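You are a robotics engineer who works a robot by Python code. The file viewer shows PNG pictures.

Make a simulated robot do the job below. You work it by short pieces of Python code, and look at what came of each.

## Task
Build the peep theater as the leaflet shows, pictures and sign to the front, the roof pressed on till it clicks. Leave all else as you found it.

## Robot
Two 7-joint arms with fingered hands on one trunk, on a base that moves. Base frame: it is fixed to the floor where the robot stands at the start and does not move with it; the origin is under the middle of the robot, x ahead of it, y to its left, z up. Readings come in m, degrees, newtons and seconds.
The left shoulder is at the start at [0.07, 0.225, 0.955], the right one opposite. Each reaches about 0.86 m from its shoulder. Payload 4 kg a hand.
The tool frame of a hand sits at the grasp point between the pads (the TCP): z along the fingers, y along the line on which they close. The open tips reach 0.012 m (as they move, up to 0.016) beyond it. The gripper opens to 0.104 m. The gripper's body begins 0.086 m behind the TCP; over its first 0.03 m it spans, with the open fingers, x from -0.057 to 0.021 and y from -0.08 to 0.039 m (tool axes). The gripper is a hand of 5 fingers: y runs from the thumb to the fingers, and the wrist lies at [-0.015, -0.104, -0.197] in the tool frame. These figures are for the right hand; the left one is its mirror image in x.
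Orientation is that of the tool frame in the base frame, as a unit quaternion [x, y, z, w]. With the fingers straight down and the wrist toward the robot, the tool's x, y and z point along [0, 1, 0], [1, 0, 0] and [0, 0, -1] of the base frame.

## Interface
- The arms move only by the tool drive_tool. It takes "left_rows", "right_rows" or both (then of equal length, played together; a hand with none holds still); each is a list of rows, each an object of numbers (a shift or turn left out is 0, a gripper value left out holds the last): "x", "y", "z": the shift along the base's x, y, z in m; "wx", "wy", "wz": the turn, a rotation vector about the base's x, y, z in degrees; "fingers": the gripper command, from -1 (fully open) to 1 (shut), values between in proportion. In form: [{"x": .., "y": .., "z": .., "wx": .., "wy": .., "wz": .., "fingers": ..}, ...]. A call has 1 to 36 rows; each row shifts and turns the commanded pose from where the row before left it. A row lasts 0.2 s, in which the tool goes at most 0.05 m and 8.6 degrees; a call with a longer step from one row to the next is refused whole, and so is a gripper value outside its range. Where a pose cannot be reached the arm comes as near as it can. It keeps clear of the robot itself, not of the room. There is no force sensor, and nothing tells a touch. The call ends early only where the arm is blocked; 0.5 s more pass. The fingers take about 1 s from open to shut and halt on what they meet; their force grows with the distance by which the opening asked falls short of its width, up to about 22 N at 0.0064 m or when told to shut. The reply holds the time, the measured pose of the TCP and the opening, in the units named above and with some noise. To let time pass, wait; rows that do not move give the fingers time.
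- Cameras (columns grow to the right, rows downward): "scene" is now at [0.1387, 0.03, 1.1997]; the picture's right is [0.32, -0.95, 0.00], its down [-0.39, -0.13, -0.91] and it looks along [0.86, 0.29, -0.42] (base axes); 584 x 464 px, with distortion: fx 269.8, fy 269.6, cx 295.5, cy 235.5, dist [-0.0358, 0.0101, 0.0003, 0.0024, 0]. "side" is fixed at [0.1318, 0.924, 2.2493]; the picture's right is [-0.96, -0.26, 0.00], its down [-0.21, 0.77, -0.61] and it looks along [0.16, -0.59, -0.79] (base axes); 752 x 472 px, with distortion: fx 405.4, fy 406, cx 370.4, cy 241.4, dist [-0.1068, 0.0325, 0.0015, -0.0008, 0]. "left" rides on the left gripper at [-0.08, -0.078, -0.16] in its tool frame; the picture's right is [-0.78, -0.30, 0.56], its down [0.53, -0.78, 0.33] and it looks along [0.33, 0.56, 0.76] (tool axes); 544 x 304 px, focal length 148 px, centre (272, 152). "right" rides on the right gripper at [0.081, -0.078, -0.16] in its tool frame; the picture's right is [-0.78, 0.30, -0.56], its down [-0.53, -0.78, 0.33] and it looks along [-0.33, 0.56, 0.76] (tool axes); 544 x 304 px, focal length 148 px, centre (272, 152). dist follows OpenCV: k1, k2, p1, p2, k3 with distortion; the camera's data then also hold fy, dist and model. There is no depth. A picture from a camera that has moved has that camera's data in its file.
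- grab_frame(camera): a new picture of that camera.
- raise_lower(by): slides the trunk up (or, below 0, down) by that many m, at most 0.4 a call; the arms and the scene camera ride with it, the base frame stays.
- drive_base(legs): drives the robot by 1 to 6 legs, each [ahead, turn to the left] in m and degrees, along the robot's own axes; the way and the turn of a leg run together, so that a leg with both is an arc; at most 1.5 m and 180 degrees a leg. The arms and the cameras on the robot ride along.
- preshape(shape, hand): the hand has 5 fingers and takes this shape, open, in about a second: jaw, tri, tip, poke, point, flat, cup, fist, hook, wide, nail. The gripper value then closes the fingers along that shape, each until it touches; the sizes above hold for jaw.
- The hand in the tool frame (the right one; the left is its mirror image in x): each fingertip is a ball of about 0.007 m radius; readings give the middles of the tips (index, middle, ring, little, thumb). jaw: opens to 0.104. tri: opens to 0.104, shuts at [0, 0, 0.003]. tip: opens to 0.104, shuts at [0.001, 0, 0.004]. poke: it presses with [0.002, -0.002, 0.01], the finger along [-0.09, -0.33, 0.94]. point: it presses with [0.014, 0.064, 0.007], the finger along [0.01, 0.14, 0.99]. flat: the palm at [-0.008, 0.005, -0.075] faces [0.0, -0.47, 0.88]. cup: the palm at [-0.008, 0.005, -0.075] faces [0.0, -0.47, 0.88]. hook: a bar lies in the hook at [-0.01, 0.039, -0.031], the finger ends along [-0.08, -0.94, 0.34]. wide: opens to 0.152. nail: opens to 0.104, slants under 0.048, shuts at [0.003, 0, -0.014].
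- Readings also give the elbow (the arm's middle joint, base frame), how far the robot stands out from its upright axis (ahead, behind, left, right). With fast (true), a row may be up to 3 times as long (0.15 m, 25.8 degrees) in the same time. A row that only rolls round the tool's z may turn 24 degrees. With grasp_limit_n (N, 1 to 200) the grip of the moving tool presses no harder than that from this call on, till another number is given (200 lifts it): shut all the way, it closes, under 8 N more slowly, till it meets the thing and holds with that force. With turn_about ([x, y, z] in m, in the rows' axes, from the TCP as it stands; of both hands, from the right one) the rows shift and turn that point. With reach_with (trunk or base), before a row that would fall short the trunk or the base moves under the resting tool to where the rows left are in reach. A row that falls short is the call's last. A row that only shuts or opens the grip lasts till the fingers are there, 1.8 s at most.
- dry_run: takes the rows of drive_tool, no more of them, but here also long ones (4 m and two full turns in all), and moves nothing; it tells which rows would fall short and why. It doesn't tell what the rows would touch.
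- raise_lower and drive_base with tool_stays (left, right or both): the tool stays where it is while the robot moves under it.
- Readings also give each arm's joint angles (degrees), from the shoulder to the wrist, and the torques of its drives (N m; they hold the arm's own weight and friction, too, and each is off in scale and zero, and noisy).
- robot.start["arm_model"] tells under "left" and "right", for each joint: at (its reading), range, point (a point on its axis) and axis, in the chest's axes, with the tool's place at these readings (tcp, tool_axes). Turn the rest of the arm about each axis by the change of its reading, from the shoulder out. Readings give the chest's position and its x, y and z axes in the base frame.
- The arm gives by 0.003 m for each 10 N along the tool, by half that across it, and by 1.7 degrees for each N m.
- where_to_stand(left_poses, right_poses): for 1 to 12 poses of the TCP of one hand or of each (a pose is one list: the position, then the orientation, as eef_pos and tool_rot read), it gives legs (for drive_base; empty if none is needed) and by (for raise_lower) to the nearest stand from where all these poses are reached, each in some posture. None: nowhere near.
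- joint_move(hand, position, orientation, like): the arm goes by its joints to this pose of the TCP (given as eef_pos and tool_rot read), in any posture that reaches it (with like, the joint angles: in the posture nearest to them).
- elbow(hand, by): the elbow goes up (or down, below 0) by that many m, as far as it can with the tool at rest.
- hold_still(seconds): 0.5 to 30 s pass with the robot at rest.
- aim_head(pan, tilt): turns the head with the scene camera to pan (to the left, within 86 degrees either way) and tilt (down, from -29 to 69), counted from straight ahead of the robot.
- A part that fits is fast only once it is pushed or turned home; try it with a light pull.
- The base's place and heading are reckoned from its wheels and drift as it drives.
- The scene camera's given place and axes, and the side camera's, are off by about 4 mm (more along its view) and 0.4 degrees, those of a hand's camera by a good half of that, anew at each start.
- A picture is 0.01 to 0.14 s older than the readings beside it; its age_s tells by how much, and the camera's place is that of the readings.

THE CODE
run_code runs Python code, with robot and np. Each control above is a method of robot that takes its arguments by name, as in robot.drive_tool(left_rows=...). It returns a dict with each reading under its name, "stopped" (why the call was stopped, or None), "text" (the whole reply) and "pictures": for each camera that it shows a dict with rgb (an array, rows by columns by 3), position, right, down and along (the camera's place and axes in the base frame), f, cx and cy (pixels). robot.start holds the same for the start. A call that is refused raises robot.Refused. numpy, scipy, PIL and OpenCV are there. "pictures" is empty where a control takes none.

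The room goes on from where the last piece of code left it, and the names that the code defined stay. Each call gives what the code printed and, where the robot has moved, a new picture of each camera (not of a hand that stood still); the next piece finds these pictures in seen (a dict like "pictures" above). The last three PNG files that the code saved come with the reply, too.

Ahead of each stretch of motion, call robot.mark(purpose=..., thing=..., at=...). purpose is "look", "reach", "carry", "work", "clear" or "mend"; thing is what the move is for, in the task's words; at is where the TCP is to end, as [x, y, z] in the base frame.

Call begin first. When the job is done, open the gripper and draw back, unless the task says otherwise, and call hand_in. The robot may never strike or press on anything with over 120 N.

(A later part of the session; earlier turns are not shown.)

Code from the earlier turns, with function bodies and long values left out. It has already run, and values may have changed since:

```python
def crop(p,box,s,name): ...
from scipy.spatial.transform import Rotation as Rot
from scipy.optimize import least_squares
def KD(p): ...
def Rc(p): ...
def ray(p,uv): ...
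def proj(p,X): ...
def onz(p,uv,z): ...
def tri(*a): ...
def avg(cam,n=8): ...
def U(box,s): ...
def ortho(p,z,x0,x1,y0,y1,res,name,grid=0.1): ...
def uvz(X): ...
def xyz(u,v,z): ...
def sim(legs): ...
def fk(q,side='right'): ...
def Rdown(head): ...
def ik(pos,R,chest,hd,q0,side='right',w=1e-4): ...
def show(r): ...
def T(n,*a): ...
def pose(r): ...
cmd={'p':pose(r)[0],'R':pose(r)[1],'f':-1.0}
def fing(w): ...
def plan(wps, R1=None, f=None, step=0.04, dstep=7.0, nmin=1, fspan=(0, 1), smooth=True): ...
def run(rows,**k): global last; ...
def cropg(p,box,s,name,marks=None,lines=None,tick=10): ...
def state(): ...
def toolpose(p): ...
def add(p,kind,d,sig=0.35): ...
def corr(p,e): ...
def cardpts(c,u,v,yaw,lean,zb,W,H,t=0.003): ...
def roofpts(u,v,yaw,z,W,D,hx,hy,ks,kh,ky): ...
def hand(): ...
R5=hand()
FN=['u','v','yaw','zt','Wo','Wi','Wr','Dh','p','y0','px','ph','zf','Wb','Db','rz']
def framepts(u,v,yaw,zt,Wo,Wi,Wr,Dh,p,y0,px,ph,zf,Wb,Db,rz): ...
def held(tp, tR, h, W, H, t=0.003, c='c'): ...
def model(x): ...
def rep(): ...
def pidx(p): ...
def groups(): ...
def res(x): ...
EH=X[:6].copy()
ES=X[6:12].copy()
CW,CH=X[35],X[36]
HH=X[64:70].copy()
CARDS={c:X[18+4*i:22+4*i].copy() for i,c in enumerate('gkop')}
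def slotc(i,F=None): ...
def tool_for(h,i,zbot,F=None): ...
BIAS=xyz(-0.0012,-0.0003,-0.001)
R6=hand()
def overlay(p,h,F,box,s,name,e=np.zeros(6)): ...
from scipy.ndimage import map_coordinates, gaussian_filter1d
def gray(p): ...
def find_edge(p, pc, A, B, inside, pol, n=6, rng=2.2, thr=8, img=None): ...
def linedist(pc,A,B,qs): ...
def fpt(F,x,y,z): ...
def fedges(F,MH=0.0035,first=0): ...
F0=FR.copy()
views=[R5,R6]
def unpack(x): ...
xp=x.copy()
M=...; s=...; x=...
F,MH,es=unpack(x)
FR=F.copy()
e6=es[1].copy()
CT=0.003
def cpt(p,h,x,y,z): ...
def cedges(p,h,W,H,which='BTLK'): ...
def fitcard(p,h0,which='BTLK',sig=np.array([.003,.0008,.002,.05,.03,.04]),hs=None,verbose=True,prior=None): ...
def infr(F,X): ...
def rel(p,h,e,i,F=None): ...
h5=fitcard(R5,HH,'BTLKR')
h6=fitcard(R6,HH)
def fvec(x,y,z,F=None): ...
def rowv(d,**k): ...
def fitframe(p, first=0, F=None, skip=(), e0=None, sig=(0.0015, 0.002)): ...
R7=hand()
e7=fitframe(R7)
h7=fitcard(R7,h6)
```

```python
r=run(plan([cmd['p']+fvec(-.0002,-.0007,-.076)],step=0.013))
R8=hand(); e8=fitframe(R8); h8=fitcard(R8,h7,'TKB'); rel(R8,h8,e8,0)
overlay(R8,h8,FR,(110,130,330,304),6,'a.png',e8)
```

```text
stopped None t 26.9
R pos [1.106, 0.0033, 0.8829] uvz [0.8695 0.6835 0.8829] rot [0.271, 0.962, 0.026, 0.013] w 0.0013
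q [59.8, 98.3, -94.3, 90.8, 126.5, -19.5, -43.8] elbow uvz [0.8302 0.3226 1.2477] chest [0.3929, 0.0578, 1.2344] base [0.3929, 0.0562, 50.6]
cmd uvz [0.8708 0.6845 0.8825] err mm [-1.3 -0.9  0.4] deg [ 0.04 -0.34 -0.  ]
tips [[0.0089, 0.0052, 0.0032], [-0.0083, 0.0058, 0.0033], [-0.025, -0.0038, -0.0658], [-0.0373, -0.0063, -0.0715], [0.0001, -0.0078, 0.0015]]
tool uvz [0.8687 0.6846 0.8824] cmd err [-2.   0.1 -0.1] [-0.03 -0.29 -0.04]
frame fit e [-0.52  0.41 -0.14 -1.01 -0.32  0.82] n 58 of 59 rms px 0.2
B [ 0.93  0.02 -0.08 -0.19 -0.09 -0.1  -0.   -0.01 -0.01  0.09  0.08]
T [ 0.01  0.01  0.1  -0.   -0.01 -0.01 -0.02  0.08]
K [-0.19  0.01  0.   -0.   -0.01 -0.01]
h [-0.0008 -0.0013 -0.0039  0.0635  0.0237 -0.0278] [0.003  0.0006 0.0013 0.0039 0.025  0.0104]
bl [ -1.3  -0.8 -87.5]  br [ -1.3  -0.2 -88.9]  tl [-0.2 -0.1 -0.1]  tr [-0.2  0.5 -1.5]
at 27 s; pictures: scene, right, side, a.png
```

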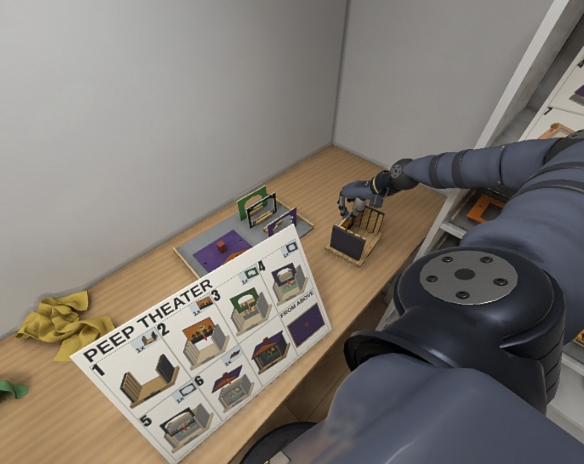

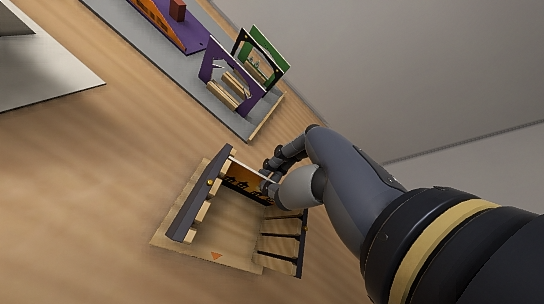

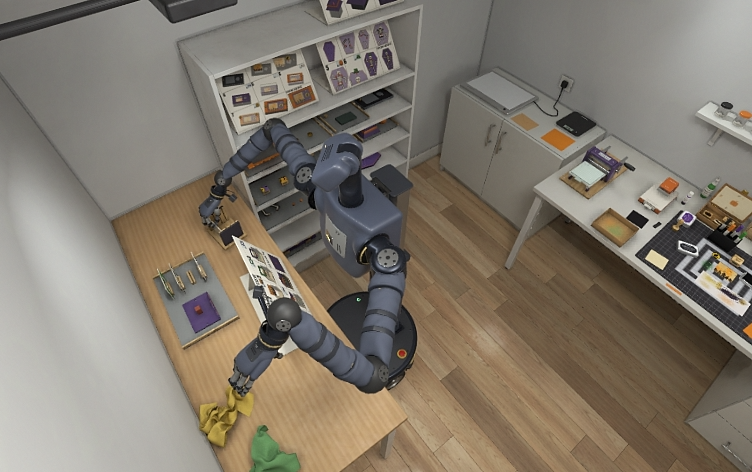

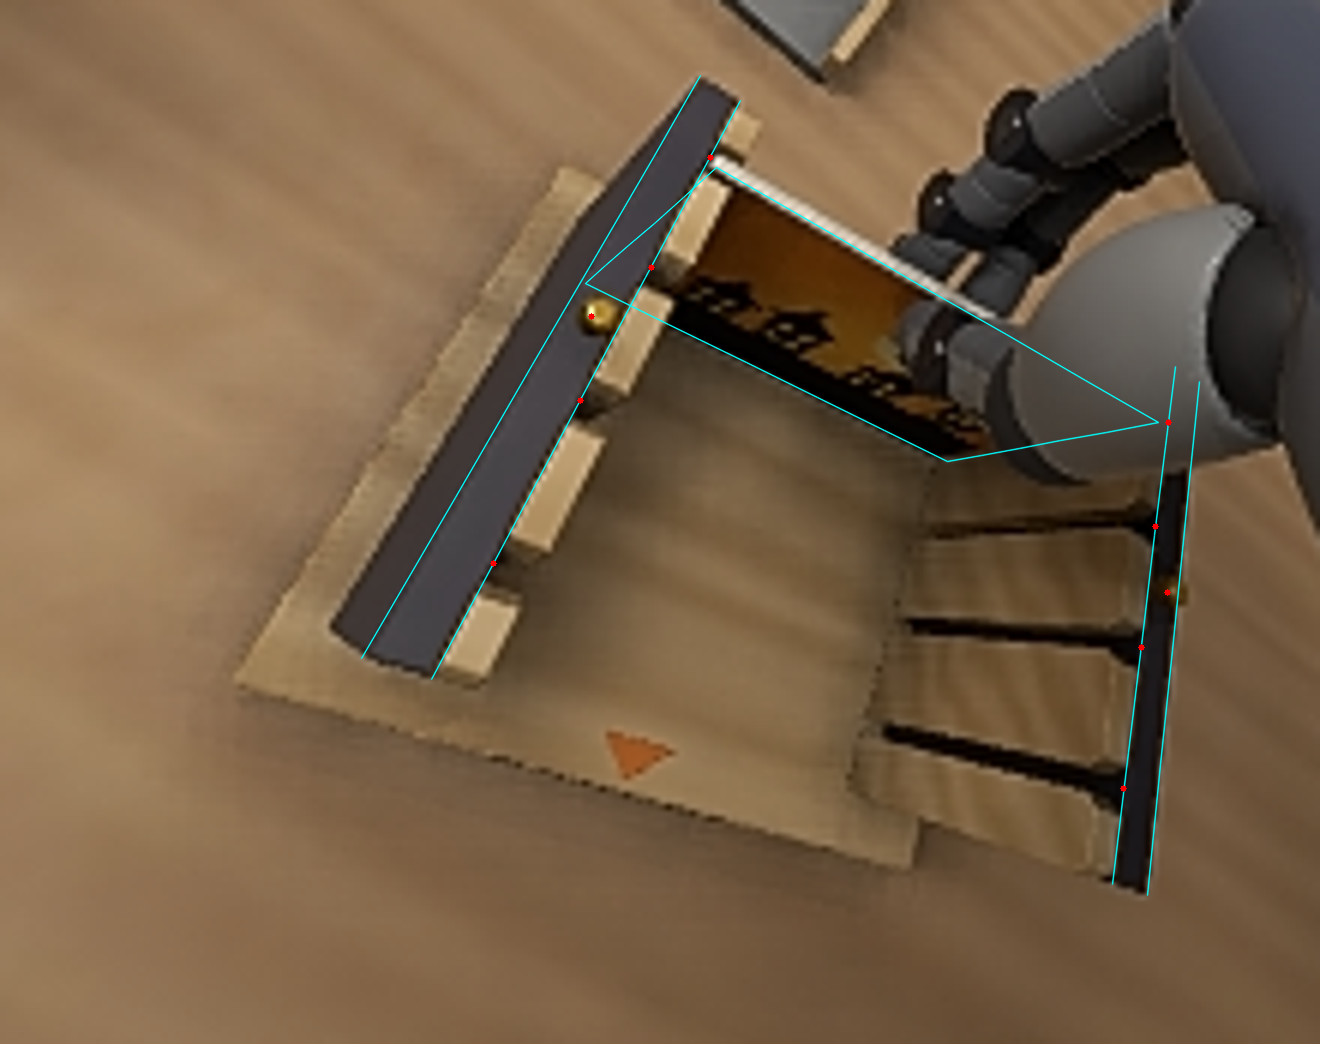

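```python
def seq(*legs):
    # chain several plan() legs into one list of rows
    c0=dict(cmd); rows=[]
    for lg in legs:
        rs=lg() if callable(lg) else lg
        for row in rs:
            cmd['p']=cmd['p']+np.array([row.get(a,0) for a in 'xyz'])
            cmd['R']=Rot.from_rotvec(np.radians([row.get(a,0) for a in ('wx','wy','wz')])).as_matrix()@cmd['R']
            cmd['f']=row.get('fingers',cmd['f'])
        rows+=rs
    cmd.update(c0); return rows
def grasp_pose(c,depth=0.003):
    u,v=CARDS[c][:2]; return xyz(u+0.0012,v+0.0008,0.8798-depth+0.001),Rdown(50.6)
robot.mark(purpose='clear',thing='orange picture card',at=(cmd['p']+[0,0,0.025]).tolist())
r=run([rowv([0,0,-0.001]),dict(fingers=fing(0.016)),rowv([0,0,0.008]),rowv([0,0,0.018])])
g,Rg=grasp_pose('g')
robot.mark(purpose='reach',thing='green picture card',at=g.tolist())
rows=seq(lambda:plan([cmd['p']+xyz(-.01,.03,0.025),g+xyz(.01,-.02,0.055),g+[0,0,0.022]],Rg,f=fing(0.03),step=0.045))
print(robot.dry_run(right_rows=rows)['text'][:200])
r=run(rows)
R9=hand()
def cardover(p,c,box,s,name):
    pts=cardpts('c',*CARDS[c],0.7924,CW,CH)
    cropg(corr(p,EH),box,s,name,lines=[(pts['cTL'],pts['cTR']),(pts['cTL'],pts['cBL']),(pts['cBL'],pts['cBR'])])
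cardover(R9,'g',(190,115,340,265),8,'a.png')
```

```text
stopped None t 29.0
R pos [1.106, 0.0031, 0.9067] uvz [0.8696 0.6834 0.9067] rot [0.271, 0.962, 0.024, 0.011] w 0.0141
q [59.0, 100.5, -90.1, 92.9, 121.7, -22.5, -38.5] elbow uvz [0.8273 0.3135 1.2532] chest [0.3934, 0.0577, 1.2343] base [0.3929, 0.0562, 50.6]
cmd uvz [0.8708 0.6845 0.9075] err mm [-1.1 -1.1 -0.8] deg [-0.12 -0.06  0.  ]
tips [[0.0085, 0.0147, 0.0042], [-0.0091, 0.0154, 0.004], [-0.0245, -0.007, -0.055], [-0.036, -0.0074, -0.0614], [0.0, -0.0158, 0.003]]
every row is in reach
right fingertips at the last pose, as now bent (base frame): [[1.188, 0.335, 0.895], [1.201, 0.323, 0.895], [1.2, 0.296, 0.954], [1.208, 0.288, 0.961], [1.175, 0.305, 0.896]]
stopped None t 31.5
R pos [1.1854, 0.316, 0.8971] uvz [0.7396 0.9788 0.8971] rot [0.339, 0.941, -0.001, 0.001] w 0.0276
q [68.2, 47.9, -74.3, 51.4, 76.6, -43.6, 4.0] elbow uvz [0.7356 0.568  1.1524] chest [0.3949, 0.0573, 1.2342] base [0.3929, 0.0562, 50.6]
cmd uvz [0.7401 0.9808 0.8998] err mm [-0.6 -2.  -2.7] deg [-0.15 -0.07 -0.22]
tips [[0.0091, 0.0228, 0.0045], [-0.0086, 0.0219, 0.0032], [-0.0245, -0.007, -0.055], [-0.036, -0.0074, -0.0614], [-0.0001, -0.0232, 0.0033]]
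tool uvz [0.7389 0.9797 0.8988] cmd err [-1.3 -1.1 -1. ] [-0.14 -0.08 -0.21]
at 31 s; pictures: scene, right, side, a.png
```

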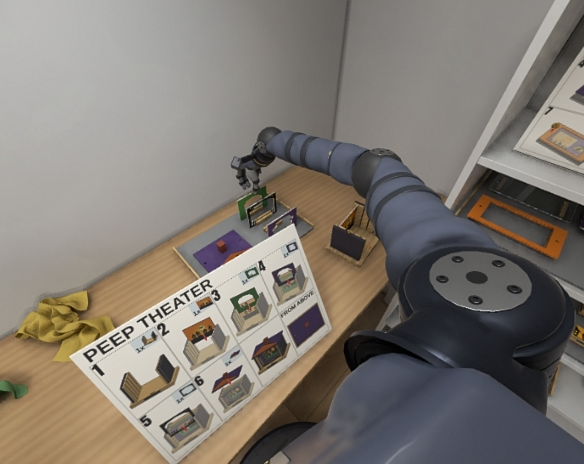

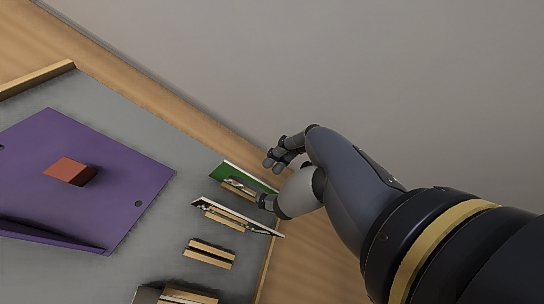

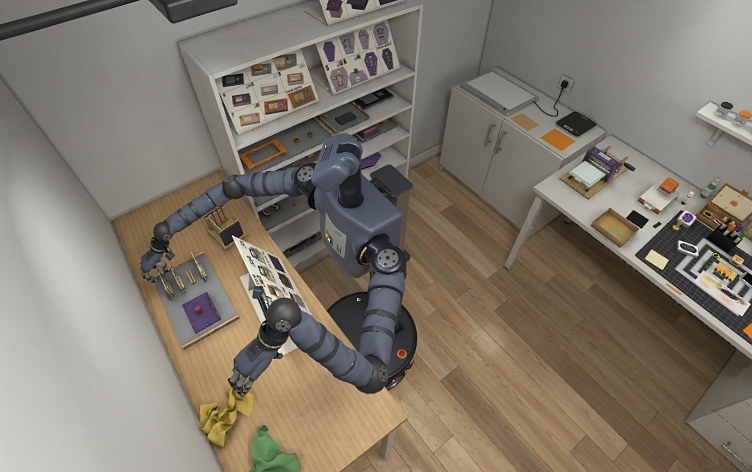

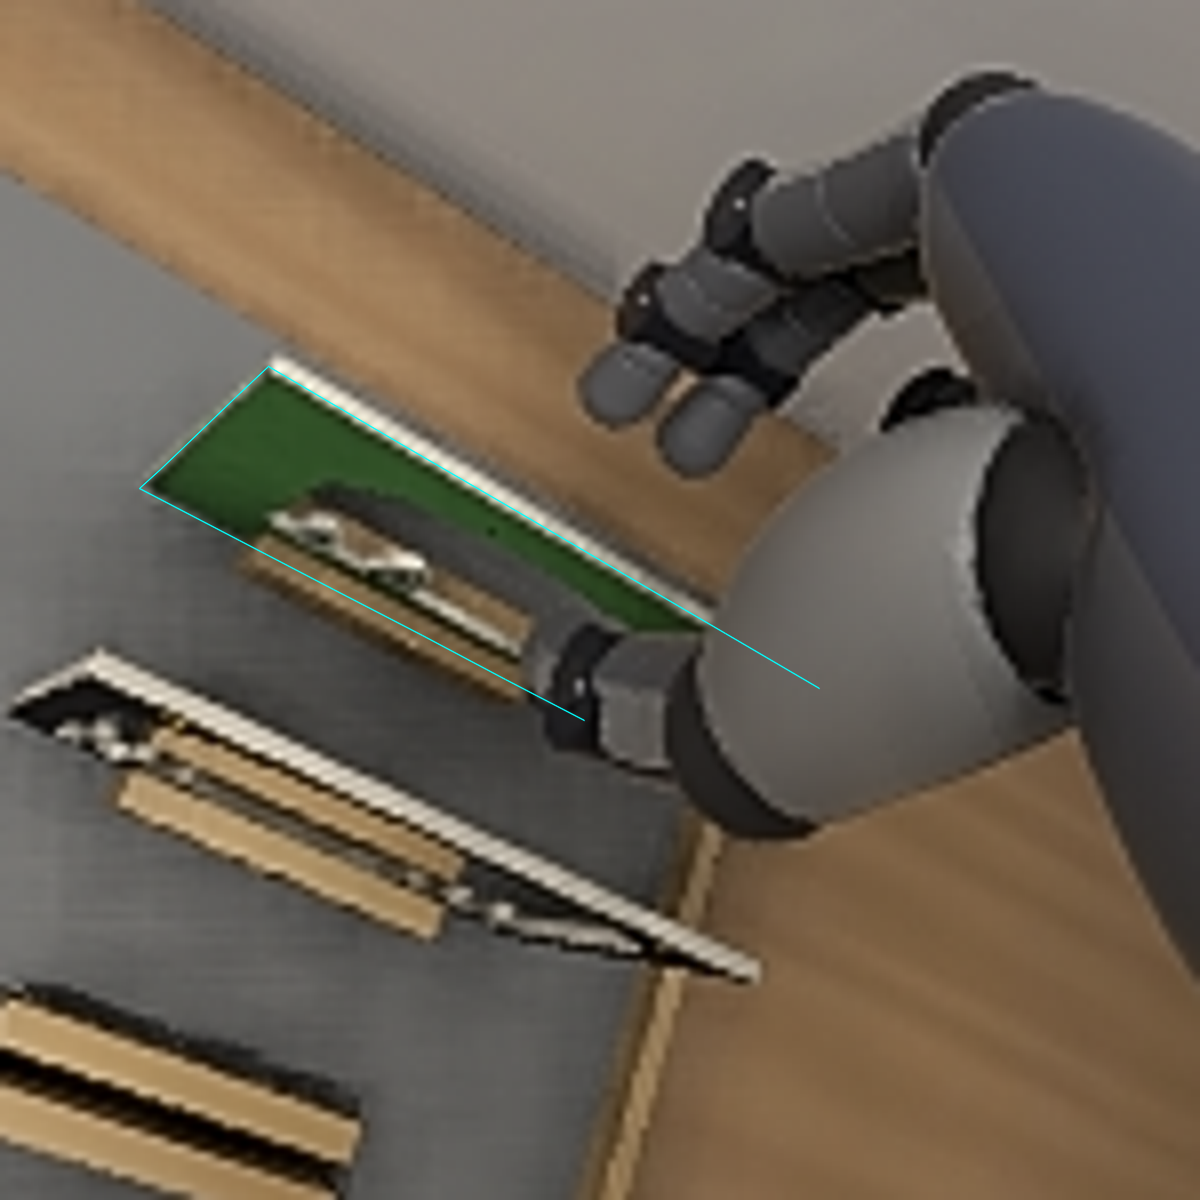

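```python
r=run(plan([cmd['p']+xyz(0.0005,0.002,-0.022)],f=fing(0.022),nmin=3)+[dict(fingers=1.0)])
R10=hand(); hg=fitcard(R10,HH*[1,1,1,0,0,0],'TKL')
cardover(R10,'g',(190,115,340,265),7,'a.png')
```

```text
stopped None t 34.0
R pos [1.1884, 0.3193, 0.8775] uvz [0.7399 0.9833 0.8775] rot [0.339, 0.941, 0.0, 0.002] w 0.0001
q [66.4, 45.7, -73.8, 47.7, 77.3, -41.3, 1.7] elbow uvz [0.7293 0.5747 1.1405] chest [0.3948, 0.0574, 1.2342] base [0.3929, 0.0562, 50.6]
cmd uvz [0.7406 0.9828 0.8778] err mm [-0.7  0.5 -0.3] deg [-0.08 -0.22 -0.22]
tips [[0.008, 0.0056, 0.0041], [-0.0089, 0.0053, 0.0044], [-0.0246, -0.0071, -0.0602], [-0.0364, -0.008, -0.0658], [-0.0001, -0.0085, 0.0027]]
tool uvz [0.7396 0.9839 0.876 ] cmd err [-1.   1.1 -1.8] [-0.01 -0.2  -0.14]
T [-0.  -0.1 -0.   0.1 -0.  -0.   0.   0.1]
K [-0. -0. -0. -0. -0.  0.]
L [ 0.1  -0.   -0.01 -0.02 -0.12 -0.02 -0.03 -0.03  0.06  0.06]
h [-0.0013 -0.0017 -0.0014  0.0039 -0.0051  0.0072] [0.0004 0.0012 0.0025 0.0435 0.0127 0.0091]
at 34 s; pictures: scene, right, side, a.png
```

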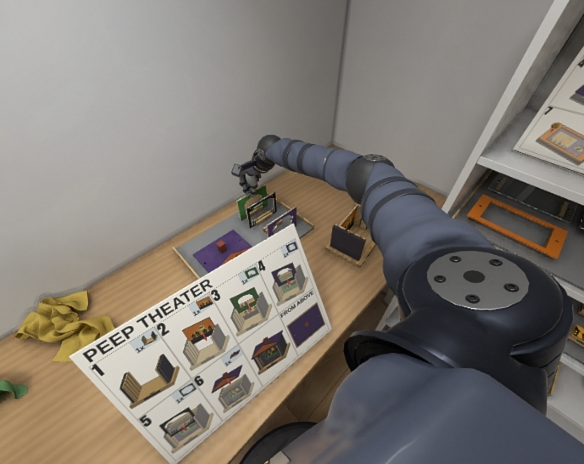

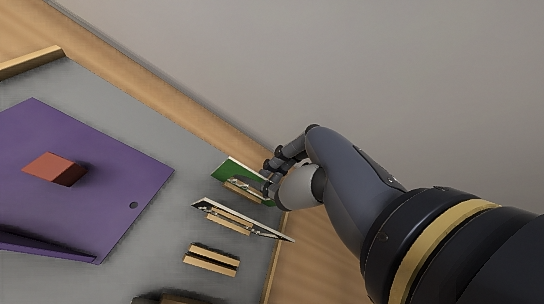

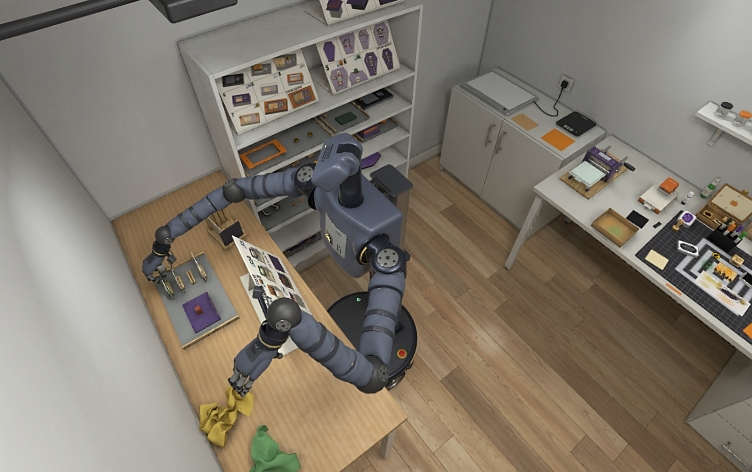

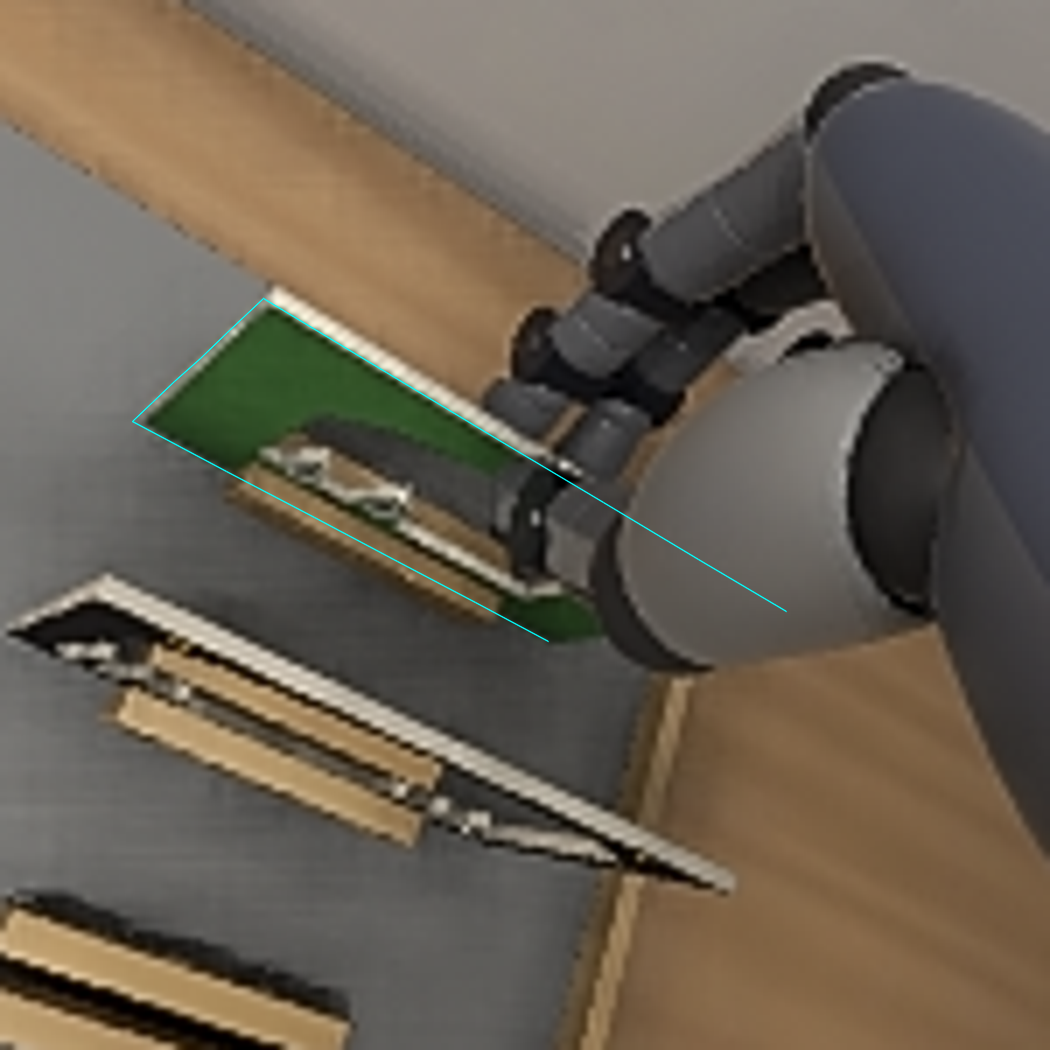

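```python
def carry(h,i,zb=0.014):
    p,R=tool_for(h,i,FR[3]+zb); p=p-BIAS; c=cmd['p'].copy(); ztop=max(p[2]+0.010,0.998)
    up=np.array([c[0],c[1],ztop]); over=np.array([p[0],p[1],ztop])+fvec(-.004,.008,0)
    rows=seq(lambda:plan([c+[0,0,0.02]],step=0.012),lambda:plan([up,over,p],R,step=0.038))
    W=np.array([[x['wx'],x['wy'],x['wz']] for x in rows]).sum(0); z=c[2]; free=[]
    for k,x in enumerate(rows):
        x['wx']=x['wy']=x['wz']=0.0
        if z>0.965: free.append(k)
        z+=x['z']
    for k in free: rows[k]['wx'],rows[k]['wy'],rows[k]['wz']=map(float,W/len(free))
    return rows
hguess=np.array([-.0013,-.0013,-.0025,0.05,0.005,-0.005])
robot.mark(purpose='carry',thing='green picture card',at=tool_for(hguess,1,FR[12])[0].tolist())
rows=carry(hguess,1); print(len(rows),robot.dry_run(right_rows=rows)['text'][:60])
r=run(rows)
R11=hand(); S11=avg('scene',8); e11=fitframe(R11,1); hg=fitcard(R11,hguess,'BTLK'); rel(R11,hg,e11,1)
overlay(R11,hg,FR,(142,130,302,278),8,'a.png',e11); cropg(S11,(316,172,396,272),10,'c.png')
```

```text
18 every row is in reach
right fingertips at the last pose, as 
stopped None t 38.1
R pos [1.091, -0.0163, 0.9852] uvz [0.8698 0.6588 0.9852] rot [0.265, 0.964, 0.021, 0.007] w 0.0
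q [67.7, 109.6, -85.1, 99.3, 115.4, -36.6, -32.0] elbow uvz [0.8169 0.2627 1.266 ] chest [0.3935, 0.0577, 1.2297] base [0.3929, 0.0562, 50.6]
cmd uvz [0.8727 0.6604 0.9868] err mm [-2.9 -1.5 -1.6] deg [-0.21  0.29 -0.32]
tips [[0.0089, 0.0054, 0.0038], [-0.0077, 0.0038, 0.004], [-0.0245, -0.0042, -0.0668], [-0.037, -0.0064, -0.0712], [-0.0001, -0.0085, 0.0027]]
tool uvz [0.8687 0.6589 0.9837] cmd err [-4.  -1.5 -3.1] [-0.07  0.19 -0.26]
frame fit e [ 1.21 -0.2  -0.58 -0.72 -0.22  2.33] n 49 of 50 rms px 0.18
B [ 1.03 -0.56 -0.76  0.85]
T [ 0.09 -0.   -0.    0.1   0.1   0.11  0.01  0.01]
K [-0.1  -0.1   0.   -0.1  -0.09  0.01]
L [-0.07  0.02  0.01 -0.1   0.19  0.08  0.17 -0.04 -0.15 -0.06]
h [-0.0007 -0.0018 -0.0016  0.0769 -0.0021  0.0208] [0.0003 0.0007 0.0016 0.0149 0.0063 0.0087]
bl [-2.5 -1.8 12. ]  br [-2.5 -5.2 12.7]  tl [-2.9  0.8 99.3]  tr [ -2.9  -2.6 100. ]
at 38 s; pictures: scene, right, side, a.png, c.png
```

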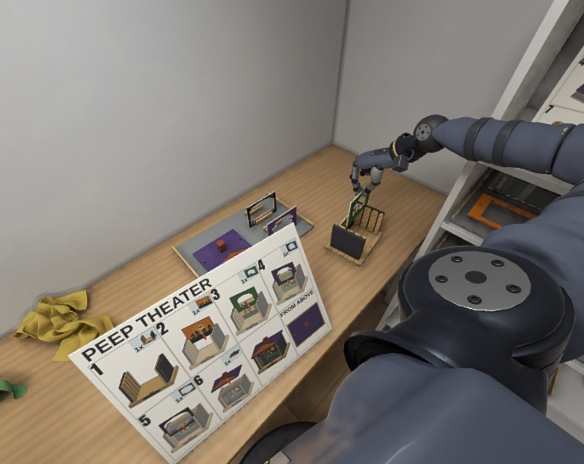

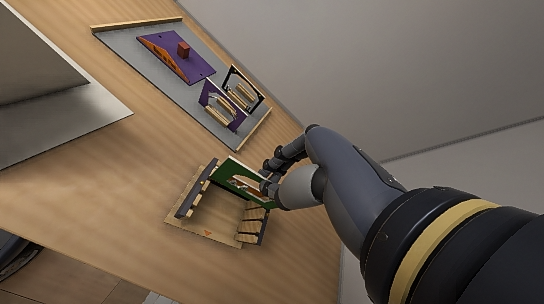

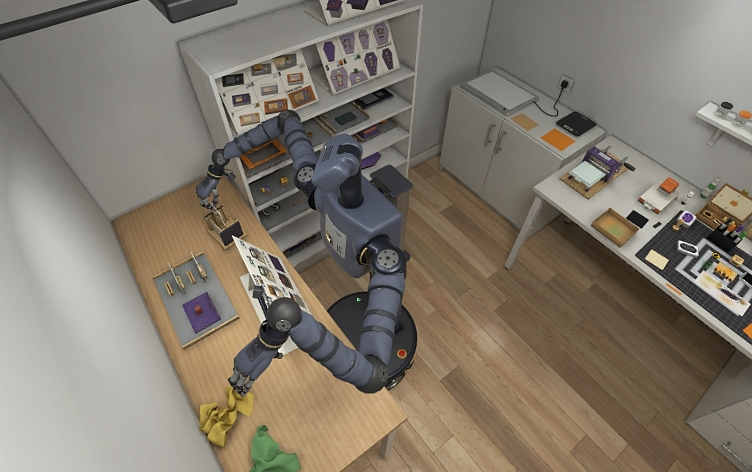

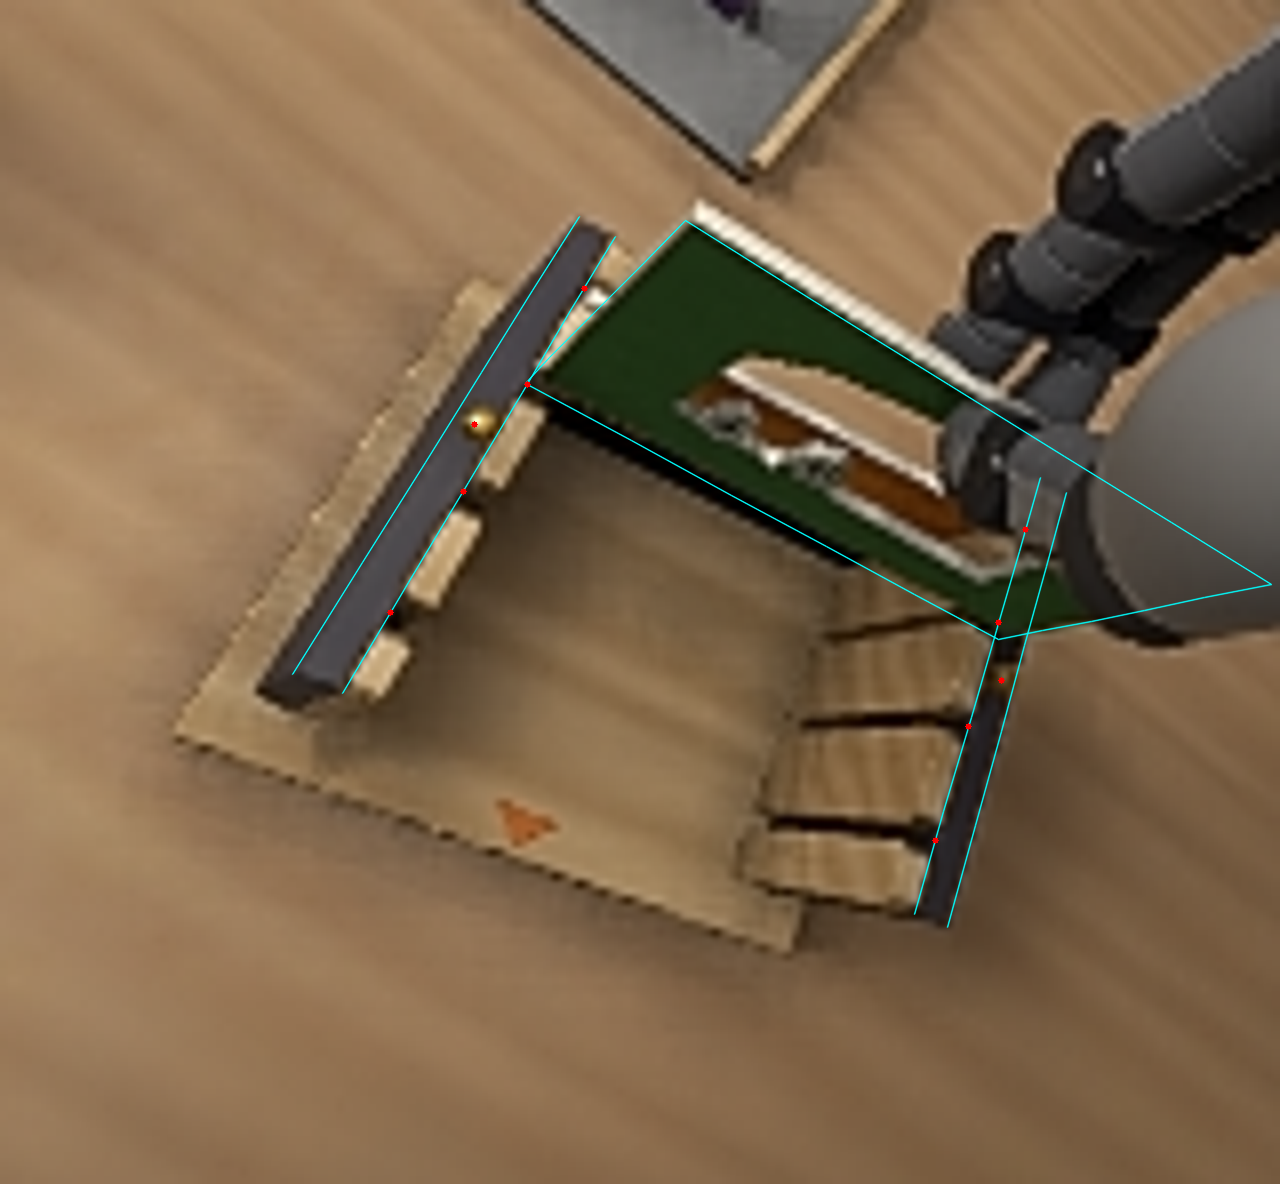

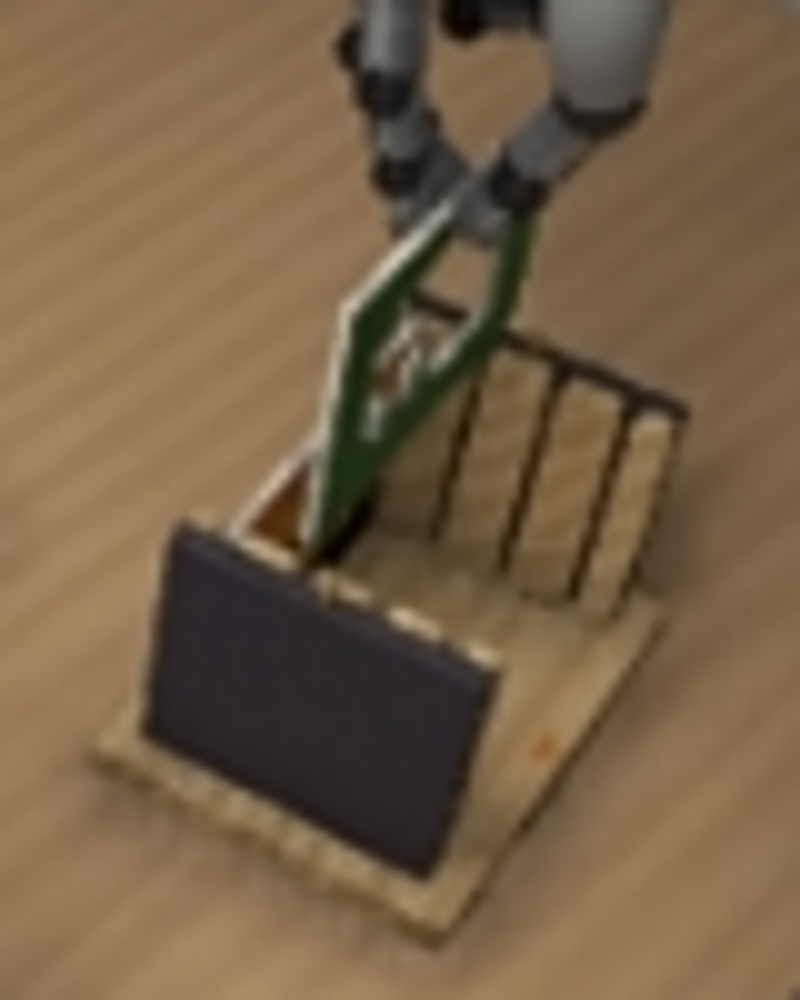

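```python
def chroma(p,c):
    a=p['rgb'].astype(float)
    if c=='g': return -(a[...,1]-(a[...,0]+a[...,2])/2)*3
    if c=='p': return -(a[...,2]-a[...,1])*3
    return gray(p)
def fitcard(p,h0,which='BTLK',sig=np.array([.003,.0008,.002,.05,.03,.04]),verbose=True,prior=None,col=None):
    h=h0.copy(); pc=corr(p,EH); prior=h0 if prior is None else prior
    for it in range(5):
        M=[find_edge(p,pc,A,B,I,pol,n,rng=2.6 if it<3 else 1.5,img=chroma(p,col) if (nm in 'BR' and col) else None) for nm,A,B,I,pol,n in cedges(p,h,CW,CH,which)]
        def rs(h):
            o=[]
            for (nm,A,B,I,pol,n),qs in zip(cedges(p,h,CW,CH,which),M):
                if qs: o+=list(linedist(pc,A,B,qs)/0.25)
            return np.r_[o,(h-prior)/sig]
        s=least_squares(rs,h,x_scale=0.01,loss='soft_l1'); h=s.x
    if verbose:
        for (nm,A,B,I,pol,n),qs in zip(cedges(p,h,CW,CH,which),M): print(nm,linedist(pc,A,B,qs).round(2) if qs else None)
        print('h',h,np.sqrt(np.diag(np.linalg.inv(s.jac.T@s.jac))))
    return h
pri=np.array([-.001,-.0016,-.002,0.06,0.0,0.02])
hg=fitcard(R11,hg,'BTLKR',col='g',prior=pri); rel(R11,hg,e11,1)
def sceneover(S,p,h,e,box,s,name):
    q=dict(p); q['tp'],q['tR']=toolpose(corr(p,e)); pts=framepts(*FR); pts.update(held(q['tp'],q['tR'],h,CW,CH))
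    L=[('LBo','LFo'),('RBo','RFo'),('LFo','LFf'),('LFf','LBf'),('cBL','cBR'),('cBL','cTLf'),('cTLf','cTRf'),('cBR','cTRf')]
    cropg(corr(S,ES),box,s,name,lines=[(pts[a],pts[b]) for a,b in L])
overlay(R11,hg,FR,(192,145,292,225),13,'a.png',e11); sceneover(S11,R11,hg,e11,(326,182,396,266),13,'b.png')
```

```text
B [-0.01  0.09 -0.01 -0.02 -0.02  0.07  0.07  0.17 -0.14 -0.04 -0.14 -0.05]
T [ 0.    0.   -0.    0.09  0.09  0.09  0.09  0.08]
K [-0.2  -0.11 -0.01 -0.11 -0.01 -0.02]
L [-0.03 -0.02 -0.01 -0.11  0.19  0.1   0.2   0.01 -0.19 -0.09]
R [-0.12  0.19 -0.01]
h [-0.0006 -0.0019 -0.002   0.065  -0.0059  0.0193] [0.0002 0.0005 0.001  0.003  0.0044 0.0036]
bl [-2.2 -1.  12.1]  br [-2.2 -4.2 13.3]  tl [-3.   0.6 99.5]  tr [ -3.   -2.6 100.6]
at 38 s; pictures: a.png, b.png
```

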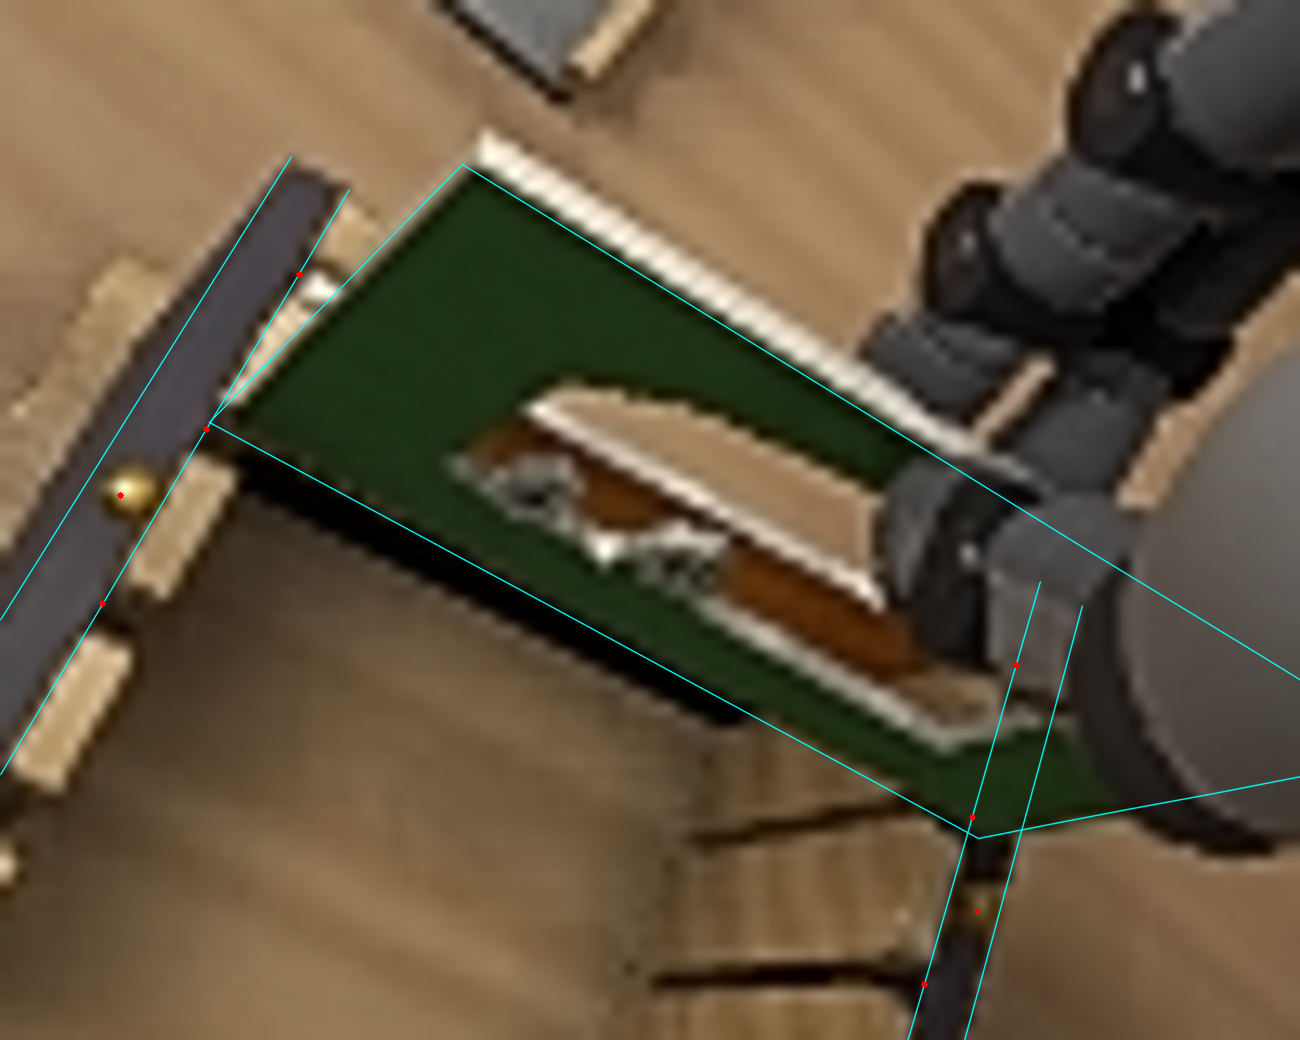

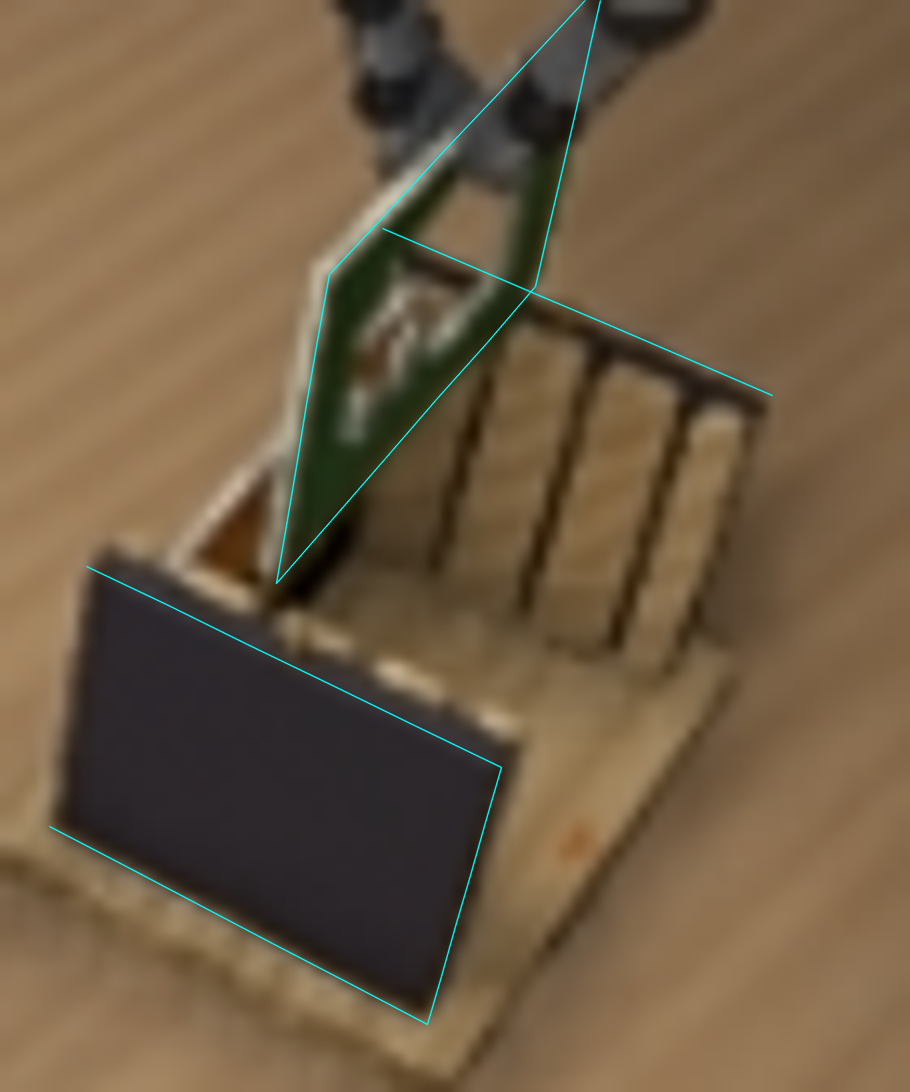

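```python
def correct(p,h,e,i,zb,gainR=1.0):
    tp,tR=toolpose(corr(p,e)); gp,gR=tool_for(h,i,FR[3]+zb)
    rv=Rot.from_matrix(gR@tR.T).as_rotvec()*gainR
    print('shift mm',(uvz(gp-tp)*1000).round(1),'turn',np.degrees(rv).round(2))
    return cmd['p']+gp-tp, Rot.from_rotvec(rv).as_matrix()@cmd['R']
p,R=correct(R11,hg,e11,1,0.004)
r=run(plan([p],R,nmin=3))
R12=hand(); e12=fitframe(R12,1); hg2=fitcard(R12,hg,'BTLK',col='g',sig=np.array([.002,.0005,.001,.02,.003,.01])); rel(R12,hg2,e12,1); rel(R12,hg,e12,1)
overlay(R12,hg2,FR,(172,140,292,250),10,'a.png',e12)
```

```text
shift mm [ 2.8  1.5 -8.7] turn [ 1.15 -0.05  1.55]
stopped None t 39.1
R pos [1.0936, -0.0172, 0.9782] uvz [0.8724 0.6597 0.9782] rot [0.249, 0.968, 0.031, 0.006] w 0.0
q [69.7, 108.8, -88.0, 97.1, 119.7, -36.3, -38.2] elbow uvz [0.817  0.2641 1.2584] chest [0.3935, 0.0577, 1.2297] base [0.3929, 0.0562, 50.6]
cmd uvz [0.8754 0.6618 0.9781] err mm [-3.1 -2.1  0.1] deg [-0.25  0.11  0.03]
tips [[0.0089, 0.0054, 0.0038], [-0.0077, 0.0038, 0.004], [-0.0245, -0.0042, -0.0668], [-0.037, -0.0064, -0.0712], [-0.0001, -0.0085, 0.0027]]
tool uvz [0.8735 0.6631 0.9772] cmd err [-2.   1.2 -0.9] [-0.   -0.01  0.07]
frame fit e [-1.79  0.36 -1.91  1.22 -0.23  0.1 ] n 49 of 50 rms px 0.16
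B [-0.1 -0.  -0.1  0.1  0.2  0.2  0.1  0.1  0.2 -0.2 -0.4 -0.3]
T [-0.1 -0.  -0.   0.1  0.1  0.1  0.1  0.1]
K [-0.2 -0.1 -0.1 -0.  -0.  -0. ]
L [-0.02 -0.02 -0.01 -0.01  0.09  0.19  0.19 -0.1  -0.1  -0.2 ]
h [-0.0005 -0.0019 -0.0021  0.0691 -0.0062  0.0193] [0.0002 0.0004 0.0007 0.0027 0.0026 0.0041]
bl [ 0.1 -0.4  5.1]  br [ 0.1 -0.   5.3]  tl [-0.  -0.2 92.4]  tr [-0.   0.2 92.7]  
bl [ 0.2 -0.   5. ]  br [0.2 0.3 5.2]  tl [ 0.1 -0.2 92.4]  tr [ 0.1  0.2 92.6]
at 39 s; pictures: scene, right, side, a.png
```

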